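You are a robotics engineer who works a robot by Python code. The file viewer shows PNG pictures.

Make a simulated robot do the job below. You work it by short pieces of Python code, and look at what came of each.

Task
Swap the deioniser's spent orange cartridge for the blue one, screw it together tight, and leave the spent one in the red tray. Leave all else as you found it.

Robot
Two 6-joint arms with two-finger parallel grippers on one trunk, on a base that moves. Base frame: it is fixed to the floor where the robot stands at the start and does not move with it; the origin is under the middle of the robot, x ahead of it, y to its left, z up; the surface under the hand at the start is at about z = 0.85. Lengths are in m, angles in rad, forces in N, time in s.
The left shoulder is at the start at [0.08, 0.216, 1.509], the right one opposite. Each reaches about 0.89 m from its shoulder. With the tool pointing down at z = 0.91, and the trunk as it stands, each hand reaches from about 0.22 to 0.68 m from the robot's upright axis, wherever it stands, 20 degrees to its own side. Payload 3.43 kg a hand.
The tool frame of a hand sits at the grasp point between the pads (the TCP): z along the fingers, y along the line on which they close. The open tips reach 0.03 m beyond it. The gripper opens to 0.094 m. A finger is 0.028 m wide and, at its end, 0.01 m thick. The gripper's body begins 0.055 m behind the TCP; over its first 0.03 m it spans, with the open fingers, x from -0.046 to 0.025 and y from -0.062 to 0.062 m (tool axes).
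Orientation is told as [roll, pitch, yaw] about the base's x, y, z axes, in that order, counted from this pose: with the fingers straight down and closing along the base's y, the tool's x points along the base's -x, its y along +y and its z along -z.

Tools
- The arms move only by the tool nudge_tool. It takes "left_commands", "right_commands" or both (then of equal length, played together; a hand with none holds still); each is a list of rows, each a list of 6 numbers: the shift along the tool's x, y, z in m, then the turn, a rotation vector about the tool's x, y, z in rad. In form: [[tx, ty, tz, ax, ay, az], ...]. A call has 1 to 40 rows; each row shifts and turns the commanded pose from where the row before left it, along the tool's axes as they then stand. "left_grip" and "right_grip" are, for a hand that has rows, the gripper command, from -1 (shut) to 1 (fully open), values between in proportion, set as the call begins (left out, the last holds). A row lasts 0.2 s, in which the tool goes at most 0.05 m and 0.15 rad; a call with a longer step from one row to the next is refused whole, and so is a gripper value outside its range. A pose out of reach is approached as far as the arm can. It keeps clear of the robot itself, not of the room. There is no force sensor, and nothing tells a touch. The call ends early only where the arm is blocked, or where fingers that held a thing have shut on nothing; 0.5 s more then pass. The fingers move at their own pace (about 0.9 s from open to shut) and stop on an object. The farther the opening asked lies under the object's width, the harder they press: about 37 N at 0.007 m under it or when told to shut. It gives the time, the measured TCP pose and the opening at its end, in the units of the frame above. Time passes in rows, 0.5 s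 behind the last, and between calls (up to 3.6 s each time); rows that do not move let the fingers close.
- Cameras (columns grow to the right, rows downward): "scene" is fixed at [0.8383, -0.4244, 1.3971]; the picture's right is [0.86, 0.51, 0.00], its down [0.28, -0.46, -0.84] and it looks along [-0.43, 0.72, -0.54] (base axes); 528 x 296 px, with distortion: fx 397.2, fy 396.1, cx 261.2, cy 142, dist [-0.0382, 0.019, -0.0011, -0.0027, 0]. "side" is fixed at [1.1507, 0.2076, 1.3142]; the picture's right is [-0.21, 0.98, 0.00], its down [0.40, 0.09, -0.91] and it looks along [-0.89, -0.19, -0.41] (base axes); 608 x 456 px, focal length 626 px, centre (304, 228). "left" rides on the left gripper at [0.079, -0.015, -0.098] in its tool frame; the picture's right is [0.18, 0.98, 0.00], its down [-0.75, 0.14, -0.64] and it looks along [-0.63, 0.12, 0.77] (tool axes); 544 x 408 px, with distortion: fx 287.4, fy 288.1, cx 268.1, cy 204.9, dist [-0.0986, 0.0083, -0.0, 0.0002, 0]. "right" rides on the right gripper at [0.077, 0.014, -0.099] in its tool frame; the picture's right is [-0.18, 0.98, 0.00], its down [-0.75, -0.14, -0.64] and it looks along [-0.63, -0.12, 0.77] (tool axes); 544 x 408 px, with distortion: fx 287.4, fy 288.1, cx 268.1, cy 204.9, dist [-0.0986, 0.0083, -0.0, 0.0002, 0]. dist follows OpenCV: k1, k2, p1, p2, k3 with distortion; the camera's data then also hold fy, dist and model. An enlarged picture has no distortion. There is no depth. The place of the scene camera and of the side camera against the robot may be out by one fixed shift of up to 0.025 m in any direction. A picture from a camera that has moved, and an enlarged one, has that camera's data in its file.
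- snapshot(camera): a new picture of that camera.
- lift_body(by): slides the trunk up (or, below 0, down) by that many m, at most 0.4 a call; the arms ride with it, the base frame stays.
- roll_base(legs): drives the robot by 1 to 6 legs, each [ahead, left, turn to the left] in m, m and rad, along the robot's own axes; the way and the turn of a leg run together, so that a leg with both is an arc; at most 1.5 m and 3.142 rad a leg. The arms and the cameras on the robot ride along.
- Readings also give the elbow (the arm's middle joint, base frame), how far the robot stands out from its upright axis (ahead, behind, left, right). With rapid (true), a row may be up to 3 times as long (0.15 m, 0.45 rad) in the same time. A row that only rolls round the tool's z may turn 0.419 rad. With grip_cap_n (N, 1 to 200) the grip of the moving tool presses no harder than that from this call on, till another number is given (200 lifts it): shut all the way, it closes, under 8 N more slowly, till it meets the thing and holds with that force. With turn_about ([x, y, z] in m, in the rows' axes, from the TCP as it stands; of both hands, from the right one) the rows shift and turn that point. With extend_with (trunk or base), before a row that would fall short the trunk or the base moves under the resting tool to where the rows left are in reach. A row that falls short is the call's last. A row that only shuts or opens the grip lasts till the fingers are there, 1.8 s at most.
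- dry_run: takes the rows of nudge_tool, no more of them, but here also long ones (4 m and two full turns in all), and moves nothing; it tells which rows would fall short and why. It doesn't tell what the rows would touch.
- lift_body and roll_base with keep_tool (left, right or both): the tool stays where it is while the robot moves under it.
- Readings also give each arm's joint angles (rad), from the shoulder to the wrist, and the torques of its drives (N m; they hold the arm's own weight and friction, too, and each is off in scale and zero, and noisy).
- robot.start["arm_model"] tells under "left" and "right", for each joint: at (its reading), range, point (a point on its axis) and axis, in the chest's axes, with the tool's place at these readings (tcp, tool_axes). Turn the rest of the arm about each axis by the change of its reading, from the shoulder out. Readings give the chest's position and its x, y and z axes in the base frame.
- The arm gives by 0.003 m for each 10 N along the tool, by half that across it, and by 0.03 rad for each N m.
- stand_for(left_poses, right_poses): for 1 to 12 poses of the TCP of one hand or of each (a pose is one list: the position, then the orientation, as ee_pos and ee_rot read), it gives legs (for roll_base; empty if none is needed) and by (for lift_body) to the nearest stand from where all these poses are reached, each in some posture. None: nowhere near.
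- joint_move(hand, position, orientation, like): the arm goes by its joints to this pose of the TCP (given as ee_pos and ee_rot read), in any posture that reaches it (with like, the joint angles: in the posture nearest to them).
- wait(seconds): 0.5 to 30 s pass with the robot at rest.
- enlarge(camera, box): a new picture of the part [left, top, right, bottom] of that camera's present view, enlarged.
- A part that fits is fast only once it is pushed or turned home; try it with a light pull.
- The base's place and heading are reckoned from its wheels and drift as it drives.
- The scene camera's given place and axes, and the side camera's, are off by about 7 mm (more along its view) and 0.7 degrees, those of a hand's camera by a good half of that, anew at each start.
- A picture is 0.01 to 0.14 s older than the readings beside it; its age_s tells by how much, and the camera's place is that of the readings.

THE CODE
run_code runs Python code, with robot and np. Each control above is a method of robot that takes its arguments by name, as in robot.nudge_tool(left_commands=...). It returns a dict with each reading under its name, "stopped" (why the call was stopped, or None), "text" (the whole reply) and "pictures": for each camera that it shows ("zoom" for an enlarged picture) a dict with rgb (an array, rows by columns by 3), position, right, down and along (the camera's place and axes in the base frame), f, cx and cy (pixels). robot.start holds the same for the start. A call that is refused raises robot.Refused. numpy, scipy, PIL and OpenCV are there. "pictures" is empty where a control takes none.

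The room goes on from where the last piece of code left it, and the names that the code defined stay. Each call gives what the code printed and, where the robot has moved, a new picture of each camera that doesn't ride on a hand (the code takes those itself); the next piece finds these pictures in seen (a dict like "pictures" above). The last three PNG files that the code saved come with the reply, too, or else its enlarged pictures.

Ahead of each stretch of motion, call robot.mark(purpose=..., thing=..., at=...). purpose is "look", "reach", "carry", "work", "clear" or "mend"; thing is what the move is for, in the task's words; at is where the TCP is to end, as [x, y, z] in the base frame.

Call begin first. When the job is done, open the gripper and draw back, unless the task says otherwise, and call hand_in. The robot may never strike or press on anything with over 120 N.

Request:
begin()

```text
The code runs in /workdir/runs/start0.
t: 0.0
left_ee_pos: [0.5974, 0.2526, 1.0645]
left_ee_rot: [0.0, 0.0, 0.0]
left_grip_width: 0.0942
left_joint angles: [0.072, 0.496, 0.0, 1.388, 0.0, -1.883, -0.072]
left_joint torques: [0.38, 17.33, -0.73, 7.44, 0.03, -0.06, 0.04]
left_elbow: [0.2855, 0.2311, 1.2063]
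right_ee_pos: [0.5128, -0.1387, 1.0648]
right_ee_rot: [0.0, 0.001, 0.001]
right_grip_width: 0.094
right_joint angles: [-0.176, 0.281, 0.0, 1.721, 0.0, -2.002, 0.176]
right_joint torques: [-0.33, 16.95, -0.13, 4.58, -0.01, -0.03, 0.02]
right_elbow: [0.2151, -0.193, 1.1703]
trunk travel left (down, up): [-0.84, 0.0]
robot x, y, heading: [0.001, 0.0007, -0.002]
stands out: [0.644, 0.332, 0.315, 0.304]
chest position: [-0.0001, 0.0001, 1.5078]
chest axes: [[1.0, 0.0, -0.0003], [0.0, 1.0, 0.0], [0.0003, 0.0, 1.0]]
at 0 s; pictures: scene, side
```

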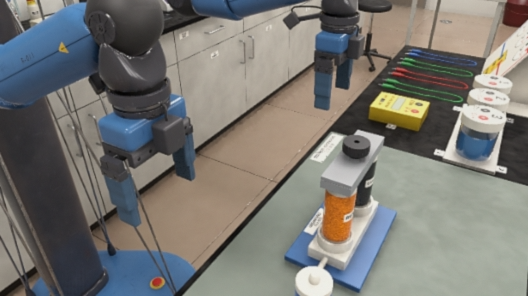

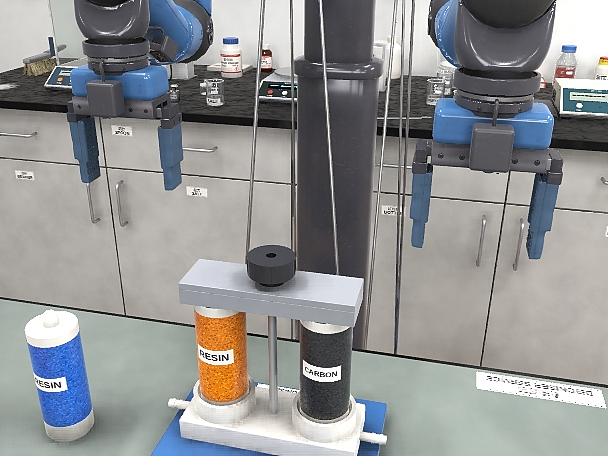

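```python
from PIL import Image
import json
print(robot.start.keys())
print(json.dumps(robot.start['arm_model'],default=str))
P={}
for c in ['left','right','scene','side']:
    r=robot.snapshot(camera=c)
    P[c]=r['pictures'][c]
    print(c,{k:v for k,v in P[c].items() if k!='rgb'})
def sv(p,name,s=2):
    a=p['rgb'] if isinstance(p,dict) else p
    im=Image.fromarray(np.asarray(a).astype(np.uint8)); im=im.resize((int(im.width*s),int(im.height*s)),Image.LANCZOS); im.save(name)
sv(P['left'],'l.png');sv(P['right'],'r.png');sv(P['scene'],'s.png')
```

```text
dict_keys(['stopped', 'text', 't', 'left_ee_pos', 'left_ee_rot', 'left_grip_width', 'left_joint angles', 'left_joint torques', 'left_elbow', 'right_ee_pos', 'right_ee_rot', 'right_grip_width', 'right_joint angles', 'right_joint torques', 'right_elbow', 'trunk travel left (down, up)', 'robot x, y, heading', 'stands out', 'chest position', 'chest axes', 'pictures', 'arm_model'])
{"left": {"at": [0.07138, 0.49567, 0.0, 1.38701, 0.0, -1.88269, -0.07138], "range": [[-1.8675, 1.8675], [-1.15192, 2.16421], [0.0, 0.0], [0.03491, 2.56563], [-2.86234, 2.86234], [-2.00713, 2.00713], [-3.00197, 3.00197]], "point": [[0.0796, 0.2156, 0.1021], [0.0796, 0.2156, 0.0002], [0.1312, 0.2193, -0.0954], [0.2841, 0.2302, -0.3009], [0.3919, 0.2379, -0.305], [0.5969, 0.2526, -0.2387], [0.5969, 0.2526, -0.3087]], "axis": [[-0.0003, 0.0, 1.0], [0.0713, -0.9975, 0.0], [0.0, 0.0, 0.0], [0.0713, -0.9975, 0.0], [-0.9493, -0.0679, -0.307], [0.0713, -0.9975, -0.0001], [-0.0002, -0.0001, 1.0]], "slides": [false, false, false, false, false, false, false], "tcp": [0.5969, 0.2526, -0.4437], "tool_axes": [[-1.0, 0.0, -0.0002], [0.0, 1.0, 0.0001], [0.0002, 0.0001, -1.0]]}, "right": {"at": [-0.17558, 0.28065, 0.0, 1.72107, 0.0, -2.00154, 0.17558], "range": [[-1.8675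, 1.8675], [-1.15192, 2.16421], [0.0, 0.0], [0.03491, 2.56563], [-2.86234, 2.86234], [-2.00713, 2.00713], [-3.00197, 3.00197]], "point": [[0.0796, -0.2157, 0.1021], [0.0796, -0.2157, 0.0002], [0.1093, -0.2104, -0.1042], [0.2135, -0.1919, -0.3378], [0.3197, -0.1731, -0.3289], [0.5128, -0.1388, -0.2387], [0.5129, -0.1388, -0.3087]], "axis": [[0.0003, 0.0, -1.0], [0.1747, -0.9846, 0.0], [0.0, 0.0, 0.0], [0.1747, -0.9846, 0.0], [0.8945, 0.1588, 0.4179], [0.1747, -0.9846, 0.0001], [0.0003, 0.0, -1.0]], "slides": [false, false, false, false, false, false, false], "tcp": [0.5129, -0.1388, -0.4437], "tool_axes": [[-1.0, 0.0, -0.0003], [0.0, 1.0, 0.0], [0.0003, 0.0, -1.0]]}}
left {'position': array([0.5177, 0.237 , 1.1616]), 'right': array([-1.832e-01,  9.831e-01,  2.000e-04]), 'down': array([0.7551, 0.1406, 0.6404]), 'along': array([ 0.6295,  0.1174, -0.7681]), 'f': 287.4, 'cx': 268.1, 'cy': 204.9, 'fy': 288.1, 'dist': array([-0.0986,  0.0083, -0.    ,  0.0002,  0.    ]), 'model': 'radial', 'age_s': 0.042}
right {'position': array([ 0.4367, -0.1245,  1.1637]), 'right': array([ 1.840e-01,  9.829e-01, -3.000e-04]), 'down': array([ 0.7528, -0.1407,  0.643 ]), 'along': array([ 0.632 , -0.1185, -0.7659]), 'f': 287.4, 'cx': 268.1, 'cy': 204.9, 'fy': 288.1, 'dist': array([-0.0986,  0.0083, -0.    ,  0.0002,  0.    ]), 'model': 'radial', 'age_s': 0.044}
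scene {'position': array([ 0.8383, -0.4244,  1.3971]), 'right': array([0.8586, 0.5126, 0.    ]), 'down': array([ 0.2774, -0.4645, -0.841 ]), 'along': array([-0.4311,  0.7221, -0.541 ]), 'f': 397.2, 'cx': 261.2, 'cy': 142.0, 'fy': 396.1, 'dist': array([-0.0382,  0.019 , -0.0011, -0.0027,  0.    ]), 'model': 'radial', 'age_s': 0.04}
side {'position': array([1.1507, 0.2076, 1.3142]), 'right': array([-0.2139,  0.9769,  0.    ]), 'down': array([ 0.4024,  0.0881, -0.9112]), 'along': array([-0.8901, -0.1949, -0.4119]), 'f': 626.4, 'cx': 304.0, 'cy': 228.0, 'age_s': 0.035}
at 0 s; pictures: l.png, r.png, s.png
```

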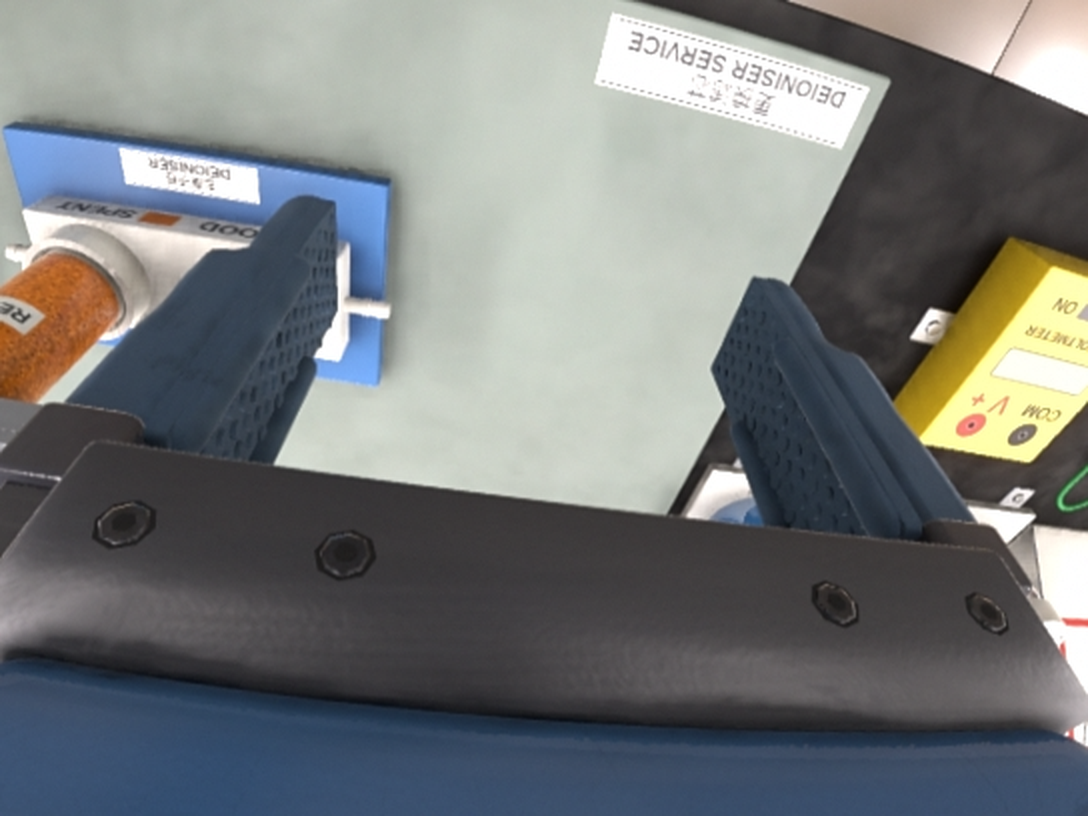

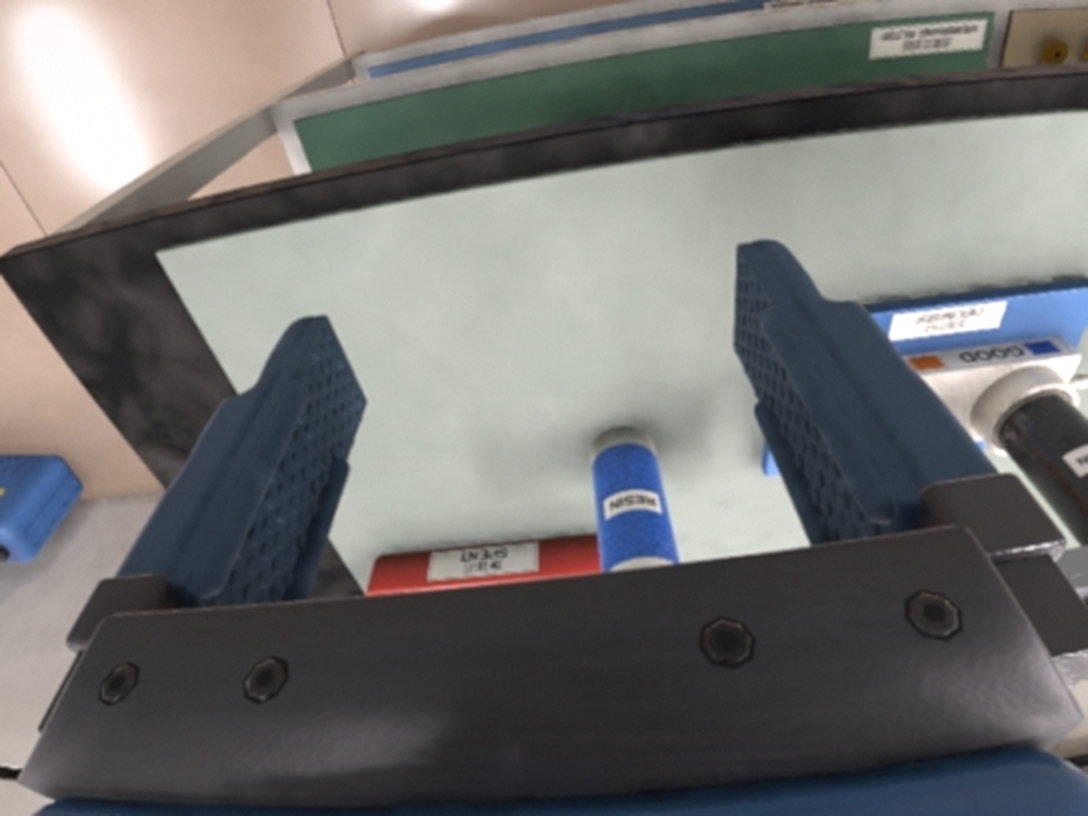

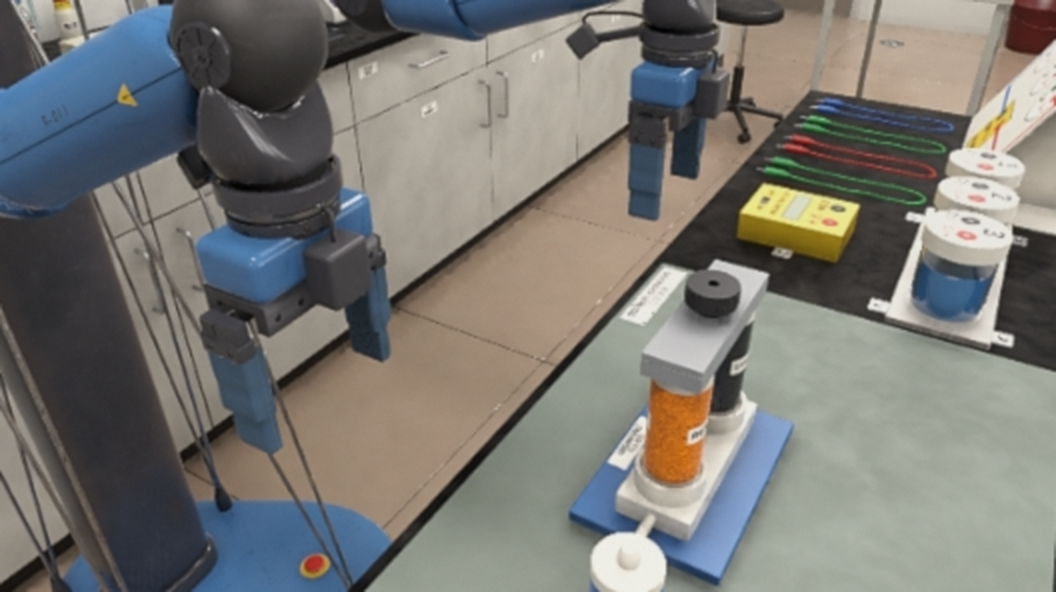

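```python
Z={}
def zoom(cam,box,name):
    r=robot.enlarge(camera=cam,box=box); p=r['pictures']['zoom']; Z[name]=p
    Image.fromarray(p['rgb']).save(name+'.png'); 
    print(name,p['rgb'].shape,{k:v for k,v in p.items() if k!='rgb'})
    return p
zoom('side',[150,230,400,456],'a')
zoom('side',[170,235,370,345],'b')
zoom('scene',[270,120,420,296],'c')
```

```text
a (456, 608, 3) {'position': array([1.1507, 0.2076, 1.3142]), 'right': array([-0.2139,  0.9769,  0.    ]), 'down': array([ 0.4024,  0.0881, -0.9112]), 'along': array([-0.8901, -0.1949, -0.4119]), 'f': 1263.9, 'cx': 362.5, 'cy': -4.0, 'age_s': 0.035}
b (456, 608, 3) {'position': array([1.1507, 0.2076, 1.3142]), 'right': array([-0.2139,  0.9769,  0.    ]), 'down': array([ 0.4024,  0.0881, -0.9112]), 'along': array([-0.8901, -0.1949, -0.4119]), 'f': 1904.3, 'cx': 407.4, 'cy': 39.5, 'age_s': 0.035}
c (296, 528, 3) {'position': array([ 0.8383, -0.4244,  1.3971]), 'right': array([0.8586, 0.5126, 0.    ]), 'down': array([ 0.2774, -0.4645, -0.841 ]), 'along': array([-0.4311,  0.7221, -0.541 ]), 'f': 657.9, 'cx': 123.0, 'cy': 36.5, 'age_s': 0.04}
at 0 s; pictures: a.png, b.png, c.png
```

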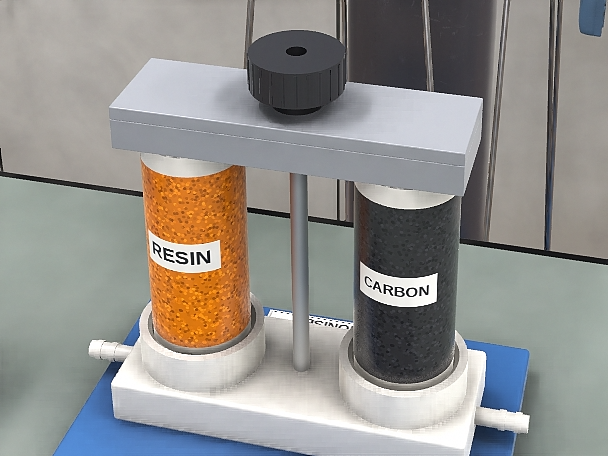

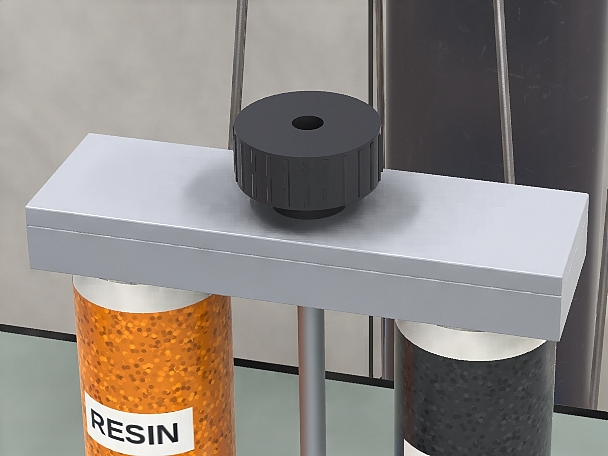

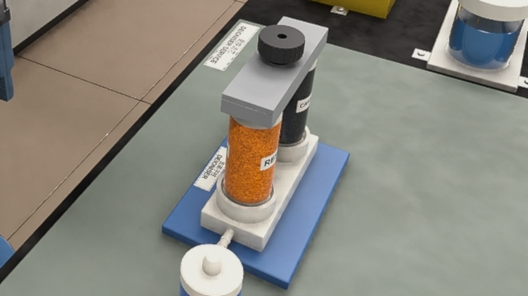

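```python
zoom('side',[0,295,130,450],'d')
zoom('scene',[310,122,400,200],'e')
zoom('side',[222,230,322,305],'f')
```

```text
d (456, 608, 3) {'position': array([1.1507, 0.2076, 1.3142]), 'right': array([-0.2139,  0.9769,  0.    ]), 'down': array([ 0.4024,  0.0881, -0.9112]), 'along': array([-0.8901, -0.1949, -0.4119]), 'f': 1842.9, 'cx': 894.3, 'cy': -197.1, 'age_s': 0.035}
e (296, 528, 3) {'position': array([ 0.8383, -0.4244,  1.3971]), 'right': array([0.8586, 0.5126, 0.    ]), 'down': array([ 0.2774, -0.4645, -0.841 ]), 'along': array([-0.4311,  0.7221, -0.541 ]), 'f': 1492.6, 'cx': -91.0, 'cy': 75.6, 'age_s': 0.04}
f (456, 608, 3) {'position': array([1.1507, 0.2076, 1.3142]), 'right': array([-0.2139,  0.9769,  0.    ]), 'down': array([ 0.4024,  0.0881, -0.9112]), 'along': array([-0.8901, -0.1949, -0.4119]), 'f': 3808.7, 'cx': 498.6, 'cy': -12.2, 'age_s': 0.035}
at 0 s; pictures: d.png, e.png, f.png
```

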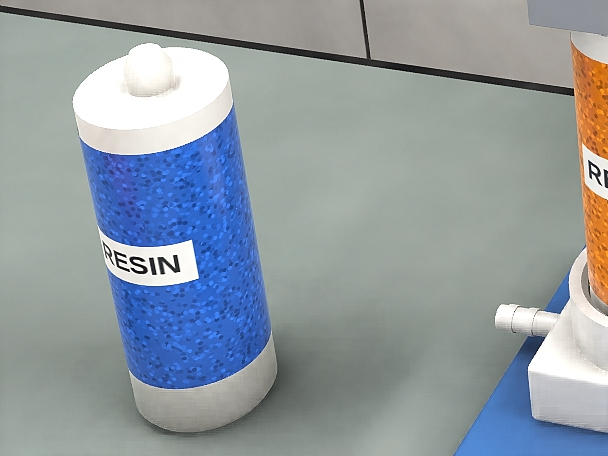

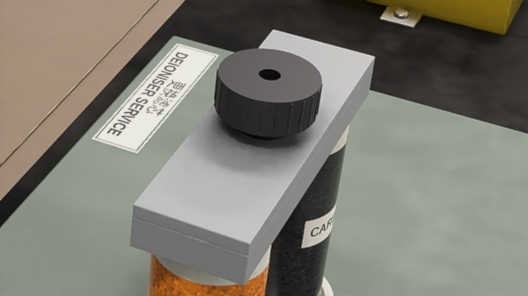

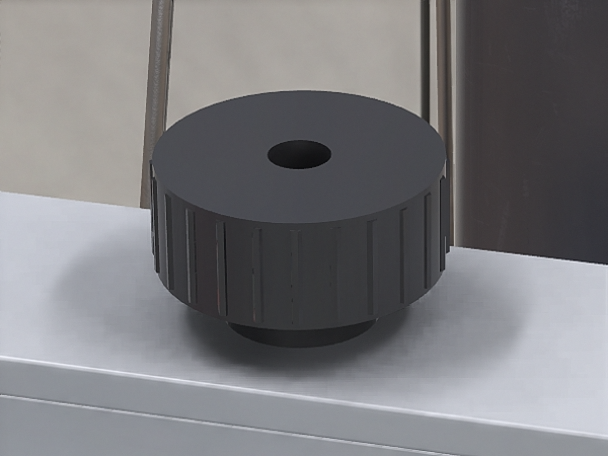

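```python
zoom('left',[0,40,210,210],'g')
zoom('right',[170,195,370,310],'h')
zoom('right',[400,120,544,280],'i')
```

```text
g (410, 544, 3) {'position': array([0.5177, 0.237 , 1.1616]), 'right': array([-1.832e-01,  9.831e-01,  2.000e-04]), 'down': array([0.7551, 0.1406, 0.6404]), 'along': array([ 0.6295,  0.1174, -0.7681]), 'f': 599.1, 'cx': 656.9, 'cy': 397.7, 'age_s': 0.042}
h (410, 544, 3) {'position': array([ 0.4367, -0.1245,  1.1637]), 'right': array([ 1.840e-01,  9.829e-01, -3.000e-04]), 'down': array([ 0.7528, -0.1407,  0.643 ]), 'along': array([ 0.632 , -0.1185, -0.7659]), 'f': 761.6, 'cx': 266.7, 'cy': 75.3, 'age_s': 0.044}
i (410, 544, 3) {'position': array([ 0.4367, -0.1245,  1.1637]), 'right': array([ 1.840e-01,  9.829e-01, -3.000e-04]), 'down': array([ 0.7528, -0.1407,  0.643 ]), 'along': array([ 0.632 , -0.1185, -0.7659]), 'f': 655.5, 'cx': -214.2, 'cy': 217.5, 'age_s': 0.044}
at 0 s; pictures: g.png, h.png, i.png
```

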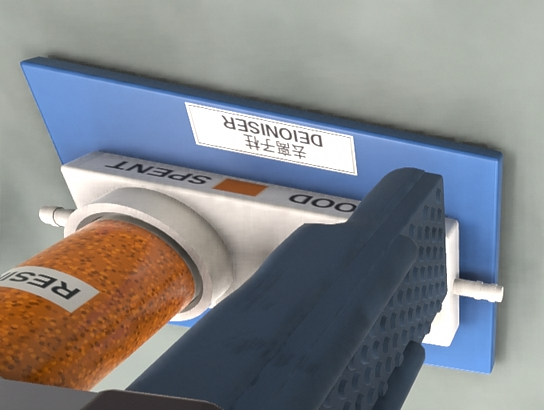

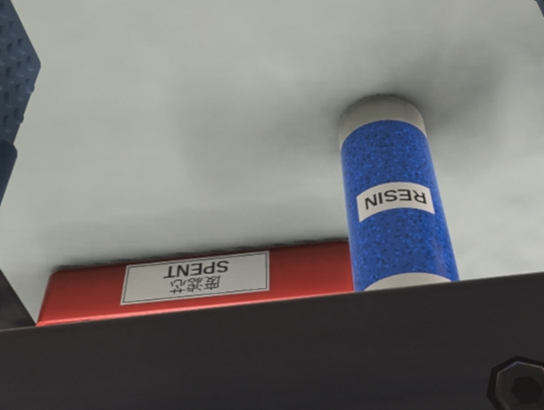

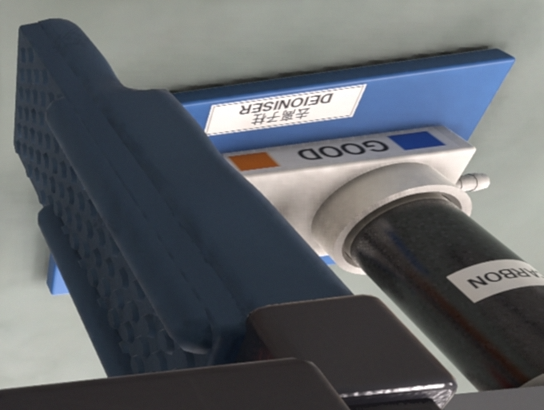

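```python
import cv2
from scipy.spatial.transform import Rotation as Rot
def camR(p): 
    M=np.array([p['right'],p['down'],p['along']]).T
    U,_,Vt=np.linalg.svd(M); return U@Vt
def ncoord(p,u,v):
    fx=p['f'];fy=p.get('fy',fx)
    if 'dist' in p and p['dist'] is not None:
        K=np.array([[fx,0,p['cx']],[0,fy,p['cy']],[0,0,1]])
        x,y=cv2.undistortPoints(np.array([[[u,v]]],float),K,np.array(p['dist'],float))[0,0]
    else: x,y=(u-p['cx'])/fx,(v-p['cy'])/fy
    return np.array([x,y,1.])
def ray(p,u,v):
    d=camR(p)@ncoord(p,u,v); return np.array(p['position'],float),d/np.linalg.norm(d)
def tri(*rs):
    A=np.zeros((3,3));b=np.zeros(3)
    for o,d in rs:
        M=np.eye(3)-np.outer(d,d);A+=M;b+=M@o
    X=np.linalg.solve(A,b)
    return X,[float(np.linalg.norm(np.cross(X-o,d))) for o,d in rs]
def onz(r,z):
    o,d=r; return o+d*(z-o[2])/d[2]
np.set_printoptions(precision=4,suppress=True,linewidth=150)
print('nut',tri(ray(Z['f'],299.5,154),ray(Z['e'],269.5,74.5)))
for a,b in [((25,207),(250,244)),((90,133),(134,205)),((588,194),(273,29)),((562,278),(375,57))]:
    print('head',tri(ray(Z['b'],*a),ray(Z['e'],*b)))
print('plate NR',tri(ray(Z['g'],21,62),ray(Z['c'],162,226)))
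print('plate NL',tri(ray(Z['g'],501,155),ray(Z['i'],515,57)),tri(ray(Z['g'],501,155),ray(Z['a'],529,349)))
print('plate FL',tri(ray(Z['g'],491,374),ray(Z['c'],350,153)))
zoom('side',[55,90,205,200],'j')
zoom('side',[400,140,580,275],'k')
zoom('scene',[80,130,220,240],'m')
```

```text
nut (array([0.7036, 0.0807, 1.0771]), [0.002511684681906482, 0.0025116846819066584])
head (array([0.7257, 0.0048, 1.0533]), [0.0030667786074140605, 0.00306677860741392])
head (array([0.6794, 0.0059, 1.0527]), [0.0035001240928604896, 0.0035001240928604392])
head (array([0.6823, 0.156 , 1.0526]), [0.0021826652273667277, 0.0021826652273671124])
head (array([0.7287, 0.1552, 1.0529]), [0.002104181875104237, 0.002104181875104454])
plate NR (array([ 0.6287, -0.015 ,  0.8742]), [0.009769842455071084, 0.009769842455071088])
plate NL (array([0.6264, 0.1816, 0.8825]), [0.0076520005298225035, 0.007652000529822326]) (array([0.6209, 0.1814, 0.8758]), [0.0012180285490154407, 0.0012180285490155365])
plate FL (array([0.766 , 0.1832, 0.8738]), [0.011062417550944923, 0.01106241755094488])
j (456, 608, 3) {'position': array([1.1507, 0.2076, 1.3142]), 'right': array([-0.2139,  0.9769,  0.    ]), 'down': array([ 0.4024,  0.0881, -0.9112]), 'along': array([-0.8901, -0.1949, -0.4119]), 'f': 2539.1, 'cx': 1009.3, 'cy': 564.4, 'age_s': 0.035}
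k (456, 608, 3) {'position': array([1.1507, 0.2076, 1.3142]), 'right': array([-0.2139,  0.9769,  0.    ]), 'down': array([ 0.4024,  0.0881, -0.9112]), 'along': array([-0.8901, -0.1949, -0.4119]), 'f': 2115.9, 'cx': -324.3, 'cy': 297.2, 'age_s': 0.035}
m (296, 528, 3) {'position': array([ 0.8383, -0.4244,  1.3971]), 'right': array([0.8586, 0.5126, 0.    ]), 'down': array([ 0.2774, -0.4645, -0.841 ]), 'along': array([-0.4311,  0.7221, -0.541 ]), 'f': 1058.5, 'cx': 561.5, 'cy': 31.9, 'age_s': 0.04}
at 0 s; pictures: j.png, k.png, m.png
```

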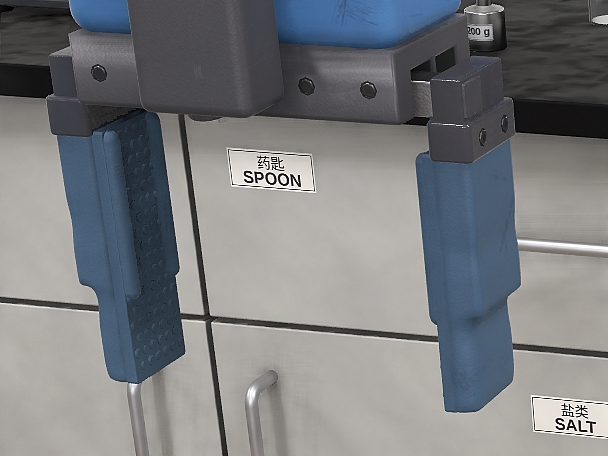

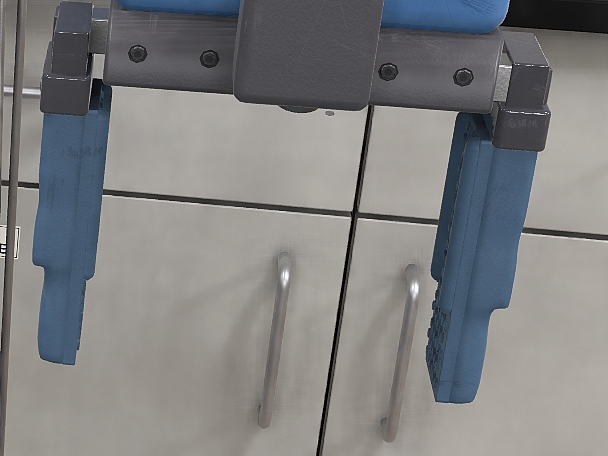

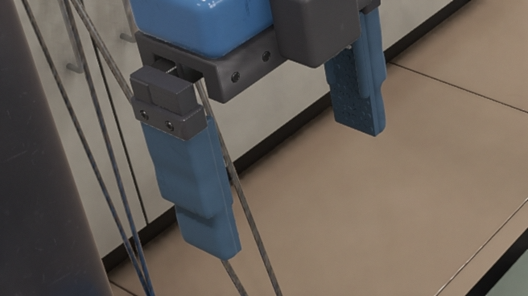

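```python
R0=np.diag([-1.,1,-1])
def toolR(rpy): return Rot.from_euler('xyz',rpy).as_matrix()@R0
def proj(p,X):
    X=np.atleast_2d(X); c=(X-np.array(p['position']))@camR(p)
    x=c[:,0]/c[:,2];y=c[:,1]/c[:,2]
    if p.get('dist') is not None:
        k1,k2,p1,p2,k3=p['dist'];r2=x*x+y*y;f=1+k1*r2+k2*r2*r2
        x,y=x*f+2*p1*x*y+p2*(r2+2*x*x),y*f+p1*(r2+2*y*y)+2*p2*x*y
    return np.c_[p['f']*x+p['cx'],p.get('fy',p['f'])*y+p['cy']]
S=robot.start
def tips(st,h,w=0.014):
    R=toolR(st[h+'_ee_rot']);o=np.array(st[h+'_ee_pos']);g=st[h+'_grip_width']/2
    return np.array([o+R@[sx*w,sy*g,0.03] for sy in(-1,1) for sx in (-1,1)])
zoom('scene',[300,50,370,120],'n')
zoom('left',[110,80,200,150],'o')
zoom('left',[330,125,420,195],'p')
for n,h in [('j','right'),('k','left'),('m','right'),('n','left'),('o','left'),('p','left')]:
    print(n,proj(Z[n],tips(S,h)))
```

```text
n (296, 528, 3) {'position': array([ 0.8383, -0.4244,  1.3971]), 'right': array([0.8586, 0.5126, 0.    ]), 'down': array([ 0.2774, -0.4645, -0.841 ]), 'along': array([-0.4311,  0.7221, -0.541 ]), 'f': 1664.1, 'cx': -47.1, 'cy': 388.4, 'age_s': 0.04}
o (410, 544, 3) {'position': array([0.5177, 0.237 , 1.1616]), 'right': array([-0.1832,  0.9831,  0.0002]), 'down': array([0.7551, 0.1406, 0.6404]), 'along': array([ 0.6295,  0.1174, -0.7681]), 'f': 1547.8, 'cx': 906.1, 'cy': 707.5, 'age_s': 0.042}
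p (410, 544, 3) {'position': array([0.5177, 0.237 , 1.1616]), 'right': array([-0.1832,  0.9831,  0.0002]), 'down': array([0.7551, 0.1406, 0.6404]), 'along': array([ 0.6295,  0.1174, -0.7681]), 'f': 1616.3, 'cx': -346.1, 'cy': 465.0, 'age_s': 0.042}
j [[157.1192 458.7366]
 [204.232  424.9981]
 [455.7559 484.8119]
 [494.1365 449.3952]]
k [[ 78.1616 431.0133]
 [ 82.4176 387.2247]
 [428.2225 465.6866]
 [418.1209 419.1281]]
m [[255.996  258.115 ]
 [213.6702 236.8327]
 [381.6007 150.1401]
 [341.6142 133.5691]]
n [[237.5051 275.9989]
 [180.4133 260.7976]
 [312.1788 196.2185]
 [258.6846 183.4264]]
o [[ 418.674   554.9924]
 [ 413.8502  293.221 ]
 [1325.7183  690.295 ]
 [1430.5066  464.6073]]
p [[-855.0977  305.7429]
 [-860.135    32.3865]
 [  92.0891  447.0336]
 [ 201.515   211.3578]]
at 0 s; pictures: n.png, o.png, p.png
```

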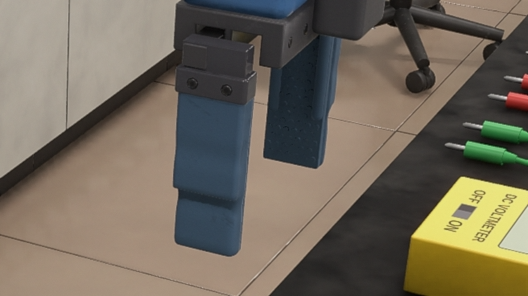

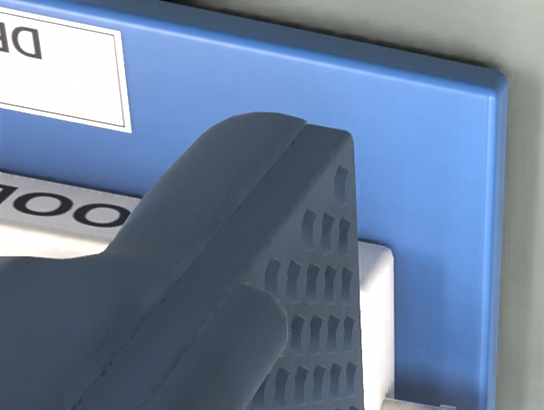

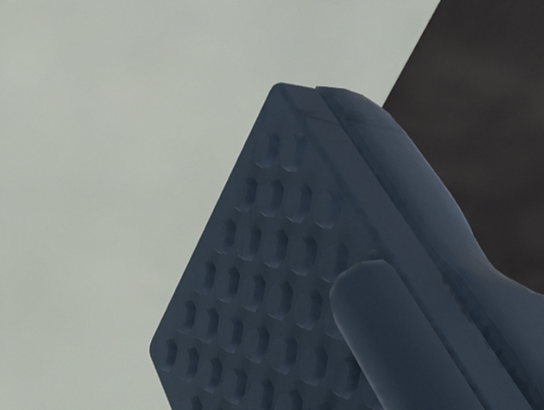

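```python
def totool(st,h,r):
    R=toolR(st[h+'_ee_rot']);o=np.array(st[h+'_ee_pos']); return R.T@(r[0]-o),R.T@r[1]
def ony(r,y):
    o,d=r; return o+d*(y-o[1])/d[1]
print(totool(S,'left',ray(Z['o'],351,130)))
print(ony(totool(S,'left',ray(Z['o'],351,130)),-0.047))
print(ony(totool(S,'left',ray(Z['p'],277,81)),0.047),ony(totool(S,'left',ray(Z['p'],148,350)),0.047))
zoom('right',[120,145,210,215],'q')
zoom('right',[340,112,430,182],'t')
```

```text
(array([ 0.0797, -0.0156, -0.0971]), array([-0.3672, -0.2554,  0.8944]))
[ 0.0346 -0.047   0.0129]
[0.0284 0.047  0.0273] [-0.0001  0.047   0.0277]
q (410, 544, 3) {'position': array([ 0.4367, -0.1245,  1.1637]), 'right': array([ 0.184 ,  0.9829, -0.0003]), 'down': array([ 0.7528, -0.1407,  0.643 ]), 'along': array([ 0.632 , -0.1185, -0.7659]), 'f': 1633.9, 'cx': 872.7, 'cy': 350.6, 'age_s': 0.044}
t (410, 544, 3) {'position': array([ 0.4367, -0.1245,  1.1637]), 'right': array([ 0.184 ,  0.9829, -0.0003]), 'down': array([ 0.7528, -0.1407,  0.643 ]), 'along': array([ 0.632 , -0.1185, -0.7659]), 'f': 1592.8, 'cx': -397.5, 'cy': 536.9, 'age_s': 0.044}
at 0 s; pictures: q.png, t.png
```

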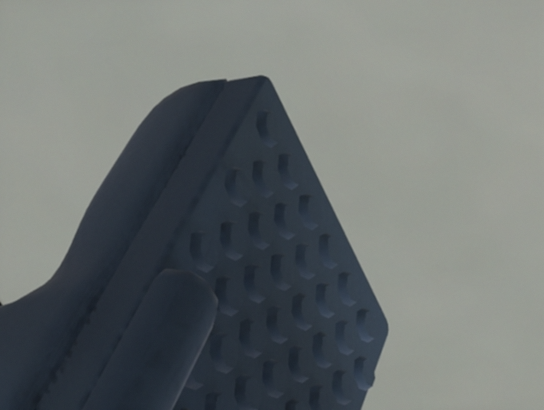

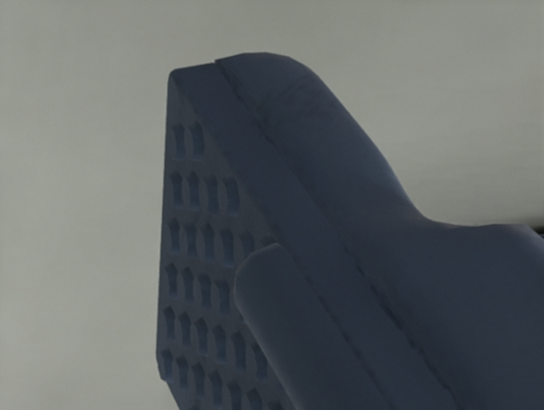

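```python
def tipsolve(h,r1,r2,g=0.094):
    o,d1=totool(S,h,r1);_,d2=totool(S,h,r2)
    a=d1/d1[2];b=d2/d2[2];dep=g/abs(a[1]-b[1]);return o+a*dep,o+b*dep
print(tipsolve('left',ray(Z['o'],353,130),ray(Z['p'],276,80)))
print(tipsolve('right',ray(Z['q'],267,74),ray(Z['t'],169,70)))
print(tipsolve('right',ray(Z['q'],390,329),ray(Z['t'],155,358)))
zoom('left',[285,0,445,90],'u')
zoom('side',[465,340,608,440],'v')
zoom('scene',[275,220,385,296],'w')
```

```text
(array([ 0.0307, -0.0496,  0.0224]), array([0.0305, 0.0444, 0.0224]))
(array([ 0.0182, -0.0467,  0.0171]), array([0.0181, 0.0473, 0.0171]))
(array([-0.009 , -0.0468,  0.0171]), array([-0.0086,  0.0472,  0.0171]))
u (410, 544, 3) {'position': array([0.5177, 0.237 , 1.1616]), 'right': array([-0.1832,  0.9831,  0.0002]), 'down': array([0.7551, 0.1406, 0.6404]), 'along': array([ 0.6295,  0.1174, -0.7681]), 'f': 875.4, 'cx': -52.5, 'cy': 726.8, 'age_s': 0.042}
v (456, 608, 3) {'position': array([1.1507, 0.2076, 1.3142]), 'right': array([-0.2139,  0.9769,  0.    ]), 'down': array([ 0.4024,  0.0881, -0.9112]), 'along': array([-0.8901, -0.1949, -0.4119]), 'f': 2663.4, 'cx': -684.5, 'cy': -460.8, 'age_s': 0.035}
w (296, 528, 3) {'position': array([ 0.8383, -0.4244,  1.3971]), 'right': array([0.8586, 0.5126, 0.    ]), 'down': array([ 0.2774, -0.4645, -0.841 ]), 'along': array([-0.4311,  0.7221, -0.541 ]), 'f': 1510.8, 'cx': -1.2, 'cy': -298.3, 'age_s': 0.04}
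at 0 s; pictures: u.png, v.png, w.png
```

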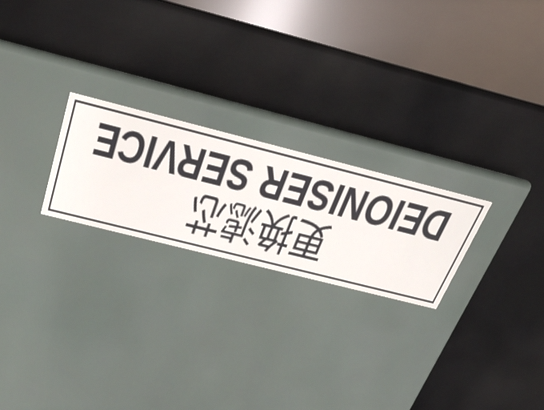

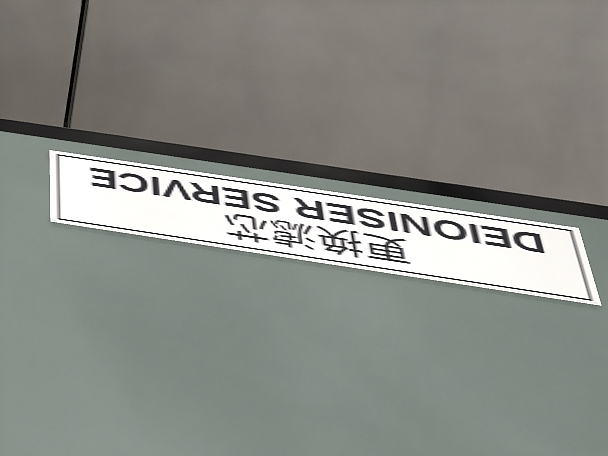

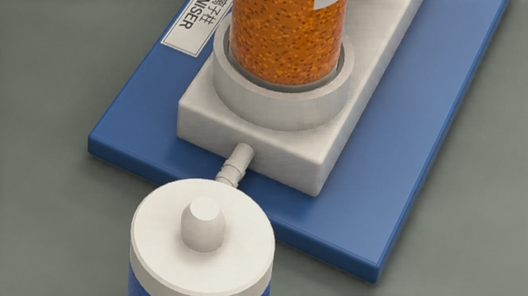

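```python
from scipy.optimize import least_squares
camof={'a':'side','b':'side','d':'side','f':'side','j':'side','k':'side','v':'side','c':'scene','e':'scene','m':'scene','n':'scene','w':'scene','g':'left','o':'left','p':'left','u':'left','h':'right','i':'right','q':'right','t':'right'}
for k,c in camof.items(): Z[k]['cam']=c
for c in P: P[c]['cam']=c; Z['P'+c]=P[c]
LM={'L1':[('u',70,92),('v',49,150),('e',93,137)],'L2':[('u',492,203),('v',579,227),('e',178,43)],'L3':[('u',436,309),('v',601,305),('e',219,54)],'L4':[('u',41,213),('v',51,222),('e',137,153)],
'pNR':[('g',21,62),('w',88,138)],'pNL':[('o',503,82),('i',515,57),('a',529,349)],'pFL':[('g',491,374),('c',350,153)],'pFR':[('w',379,266),('i',52,295)],
'wNR':[('g',61,167),('w',178,102)],'wFR':[('w',322,165),('a',111,385)],'wNL':[('i',476,149),('a',486,352)],'wFL':[('g',452,346),('a',468,452),('c',319,135)],
'bR':[('g',40,213),('a',90,349)],'bL':[('g',502,294),('i',489,181),('a',528,424)],
'blue':[('w',204.5,208),('d',146,50)],'nut':[('f',299.5,154),('e',269.5,74.5)],
'hFR':[('b',25,207),('e',250,244)],'hNR':[('b',90,133),('e',134,205)],'hNL':[('b',588,194),('e',273,29)],'hFL':[('b',562,278),('e',375,57)]}
# finger obs: (pic,u,v,state,hand,sx(tool),sy)
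FO=[('j',137,383,S,'right',-1,-1),('j',185,353,S,'right',1,-1),('j',444,411,S,'right',-1,1),
('k',75,365,S,'left',-1,-1),('k',436,402,S,'left',-1,1),('k',425,360,S,'left',1,1),
('m',375,136.5,S,'right',-1,1),('m',335,120,S,'right',1,1),('n',318,168,S,'left',-1,1),('n',263,156,S,'left',1,1),
('o',353,130,S,'left',1,-1),('p',276,80,S,'left',1,1),('p',148,350,S,'left',-1,1),
('q',267,74,S,'right',1,-1),('t',169,70,S,'right',1,1),('q',390,329,S,'right',-1,-1),('t',155,358,S,'right',-1,1)]
CN=['scene','side','left','right']
def corr(p,c6):
    q=dict(p);R=camR(p);q['position']=np.array(p['position'])+R@c6[:3];R2=R@Rot.from_rotvec(c6[3:]).as_matrix()
    q['right'],q['down'],q['along']=R2.T;return q
def BA(extra=None,ztp=(0.03,0.01)):
    names=list(LM)
    X0=[tri(*[ray(Z[n],u,v) for n,u,v in LM[k]])[0] for k in names]
    x0=np.r_[np.zeros(24),0.025,0.0135,np.ravel(X0)]
    def res(x,pr=False):
        C=dict(zip(CN,x[:24].reshape(4,6)));zt,w=x[24:26];X=dict(zip(names,x[26:].reshape(-1,3)));r=[];cache={}
        def pp(n):
            if n not in cache: cache[n]=corr(Z[n],C[Z[n]['cam']])
            return cache[n]
        for k in names:
            for n,u,v in LM[k]:
                e=proj(pp(n),X[k])[0]-[u,v];r+=list(e/1.5)
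                if pr and np.abs(e).max()>2.5: print(k,n,e)
        for n,u,v,st,h,sx,sy in FO:
            Y=np.array(st[h+'_ee_pos'])+toolR(st[h+'_ee_rot'])@[sx*w,sy*st[h+'_grip_width']/2,zt]
            e=proj(pp(n),Y)[0]-[u,v];r+=list(e/(3 if Z[n]['cam'] in('left','right') else 1.5))
            if pr and np.abs(e).max()>2.5: print('F',n,e)
        for c in CN:
            s=0.02 if c in('scene','side') else 0.008
            r+=list(C[c][:3]/s)+list(C[c][3:]/(0.012 if c in('scene','side') else 0.008))
        r+=[(zt-ztp[0])/ztp[1],(w-0.0137)/0.0005]
        for grp in [['L1','L2','L3','L4'],['pNR','pNL','pFL','pFR'],['hFR','hNR','hNL','hFL']]:
            zs=np.array([X[k][2] for k in grp]);r+=list((zs-zs.mean())/0.0005)
        if extra: r+=extra(X)
        return np.array(r)
    s=least_squares(res,x0,loss='soft_l1',x_scale=0.01);res(s.x,True)
    cov=np.linalg.inv(s.jac.T@s.jac);sd=np.sqrt(np.diag(cov))
    print('cost',s.cost,'zt,w',s.x[24:26],sd[24])
    C=dict(zip(CN,s.x[:24].reshape(4,6)));X=dict(zip(names,s.x[26:].reshape(-1,3)))
    for c in C:print(c,C[c])
    for i,k in enumerate(names):print(k,X[k],sd[26+3*i:29+3*i])
    return C,X
CC,XX=BA()
```

```text
bL i [-4.584   0.7494]
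F j [-3.1967 -0.8179]
F k [2.6986 1.1692]
F t [0.1167 2.9697]
cost 20.5811666037216 zt,w [0.0197 0.0135] 0.006685048716069242
scene [-0.0004  0.0037  0.0159  0.0039  0.0006  0.01  ]
side [ 0.0032  0.0066  0.0075 -0.0052 -0.0015 -0.0052]
left [-0.0005  0.0148  0.0085 -0.0015 -0.0001 -0.0007]
right [-0.0003  0.0025  0.0049  0.0045  0.006  -0.0001]
L1 [0.5484 0.2761 0.8687] [0.0009 0.0005 0.0068]
L2 [0.5512 0.4054 0.8687] [0.001  0.0008 0.0068]
L3 [0.5808 0.4048 0.8687] [0.001  0.0008 0.0068]
L4 [0.578  0.2757 0.8685] [0.0009 0.0005 0.0068]
pNR [ 0.636  -0.0143  0.8801] [0.001  0.0008 0.0067]
pNL [0.638  0.1851 0.8801] [0.0008 0.0005 0.0067]
pFL [0.7683 0.1822 0.8802] [0.0015 0.001  0.0068]
pFR [ 0.7642 -0.0148  0.8803] [0.0011 0.001  0.0068]
wNR [0.6689 0.0037 0.903 ] [0.001  0.0008 0.0067]
wFR [0.7321 0.0018 0.9036] [0.001  0.0009 0.0067]
wNL [0.6715 0.1656 0.9035] [0.001  0.0007 0.0067]
wFL [0.7349 0.1662 0.9023] [0.001  0.0007 0.0068]
bR [ 0.6994 -0.0239  0.8933] [0.001  0.001  0.0068]
bL [0.7028 0.1902 0.8941] [0.001  0.0008 0.0068]
blue [ 0.7268 -0.1165  1.0009] [0.0008 0.0008 0.0067]
nut [0.7004 0.0838 1.0681] [0.0009 0.0007 0.0067]
hFR [0.722  0.0086 1.0441] [0.0008 0.0008 0.0067]
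hNR [0.6764 0.0098 1.044 ] [0.0008 0.0007 0.0067]
hNL [0.6794 0.1588 1.0439] [0.0009 0.0007 0.0067]
hFL [0.7251 0.1581 1.0439] [0.0009 0.0008 0.0067]
at 0 s; pictures: none, as the robot has not moved
```

```python
def cp(n): 
    p=Z[n] if isinstance(n,str) else n
    return corr(p,CC[p['cam']])
def cray(n,u,v): return ray(cp(n),u,v)
zm=0.8687
print('tray',onz(cray('h',52,272),zm),onz(cray('h',348,238),zm))
def onx(r,x):
    o,d=r; return o+d*(x-o[0])/d[0]
xt=onz(cray('h',52,272),zm)[0]
print('tray wall top seen',onx(cray('h',37,322),xt))
print('mat corner',onz(cray('Pright',78,126),zm),onz(cray('Pright',540,56),zm),onz(cray('Pleft',445,39),zm))
print('bench edge',onz(cray('Pright',0,129),zm),onz(cray('Pright',540,33),zm))
print('mat far',onz(cray('Pscene',527,186),zm),onz(cray('Pscene',527,295),zm))
for z in (0.15,0.25,0.3): print('base',onz(cray('Pscene',195,272),z))
from PIL import ImageDraw
def circ(c,r,n=48): 
    t=np.linspace(0,2*np.pi,n); return np.array(c)+np.c_[r*np.cos(t),r*np.sin(t),0*t]
def overlay(n,curves,name,s=2):
    p=cp(n);im=Image.fromarray(p['rgb']);im=im.resize((im.width*s,im.height*s),Image.LANCZOS);d=ImageDraw.Draw(im)
    for c in curves: d.line([tuple(q) for q in proj(p,c)*s],fill=(255,0,0),width=1)
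    im.save(name)
ax=np.array([0.7006,0.0838]); yawD=-0.0195; uD=np.array([-np.sin(yawD),np.cos(yawD)])
oc=ax-0.045*uD; kc=ax+0.045*uD
cur=[circ([*ax,1.068],0.020),circ([*ax,1.051],0.020),circ([*ax,1.044],0.011),circ([*ax,0.903],0.004)]
for c in(oc,kc): cur+=[circ([*c,1.013],0.022),circ([*c,0.923],0.029),circ([*c,0.923],0.024),circ([*c,0.903],0.029)]
bc=np.array([0.7268,-0.1165])
cur+=[circ([*bc,zm],0.022),circ([*bc,zm+0.12],0.022),circ([*bc,zm+0.12],0.007)]
overlay('a',cur,'o1.png');overlay('d',cur,'o2.png');overlay('w',cur,'o3.png')
```

```text
tray [ 0.8165 -0.3319  0.8687] [ 0.8173 -0.143   0.8687]
tray wall top seen [ 0.8165 -0.3334  0.9043]
mat corner [ 0.5289 -0.358   0.8687] [0.5378 0.1412 0.8687] [0.5441 0.413  0.8687]
bench edge [ 0.5086 -0.4595  0.8687] [0.5148 0.1339 0.8687]
mat far [0.9833 0.408  0.8687] [0.988  0.1084 0.8687]
base [0.0927 0.3214 0.15  ]
base [0.1526 0.2618 0.25  ]
base [0.1825 0.232  0.3   ]
at 0 s; pictures: o1.png, o2.png, o3.png
```

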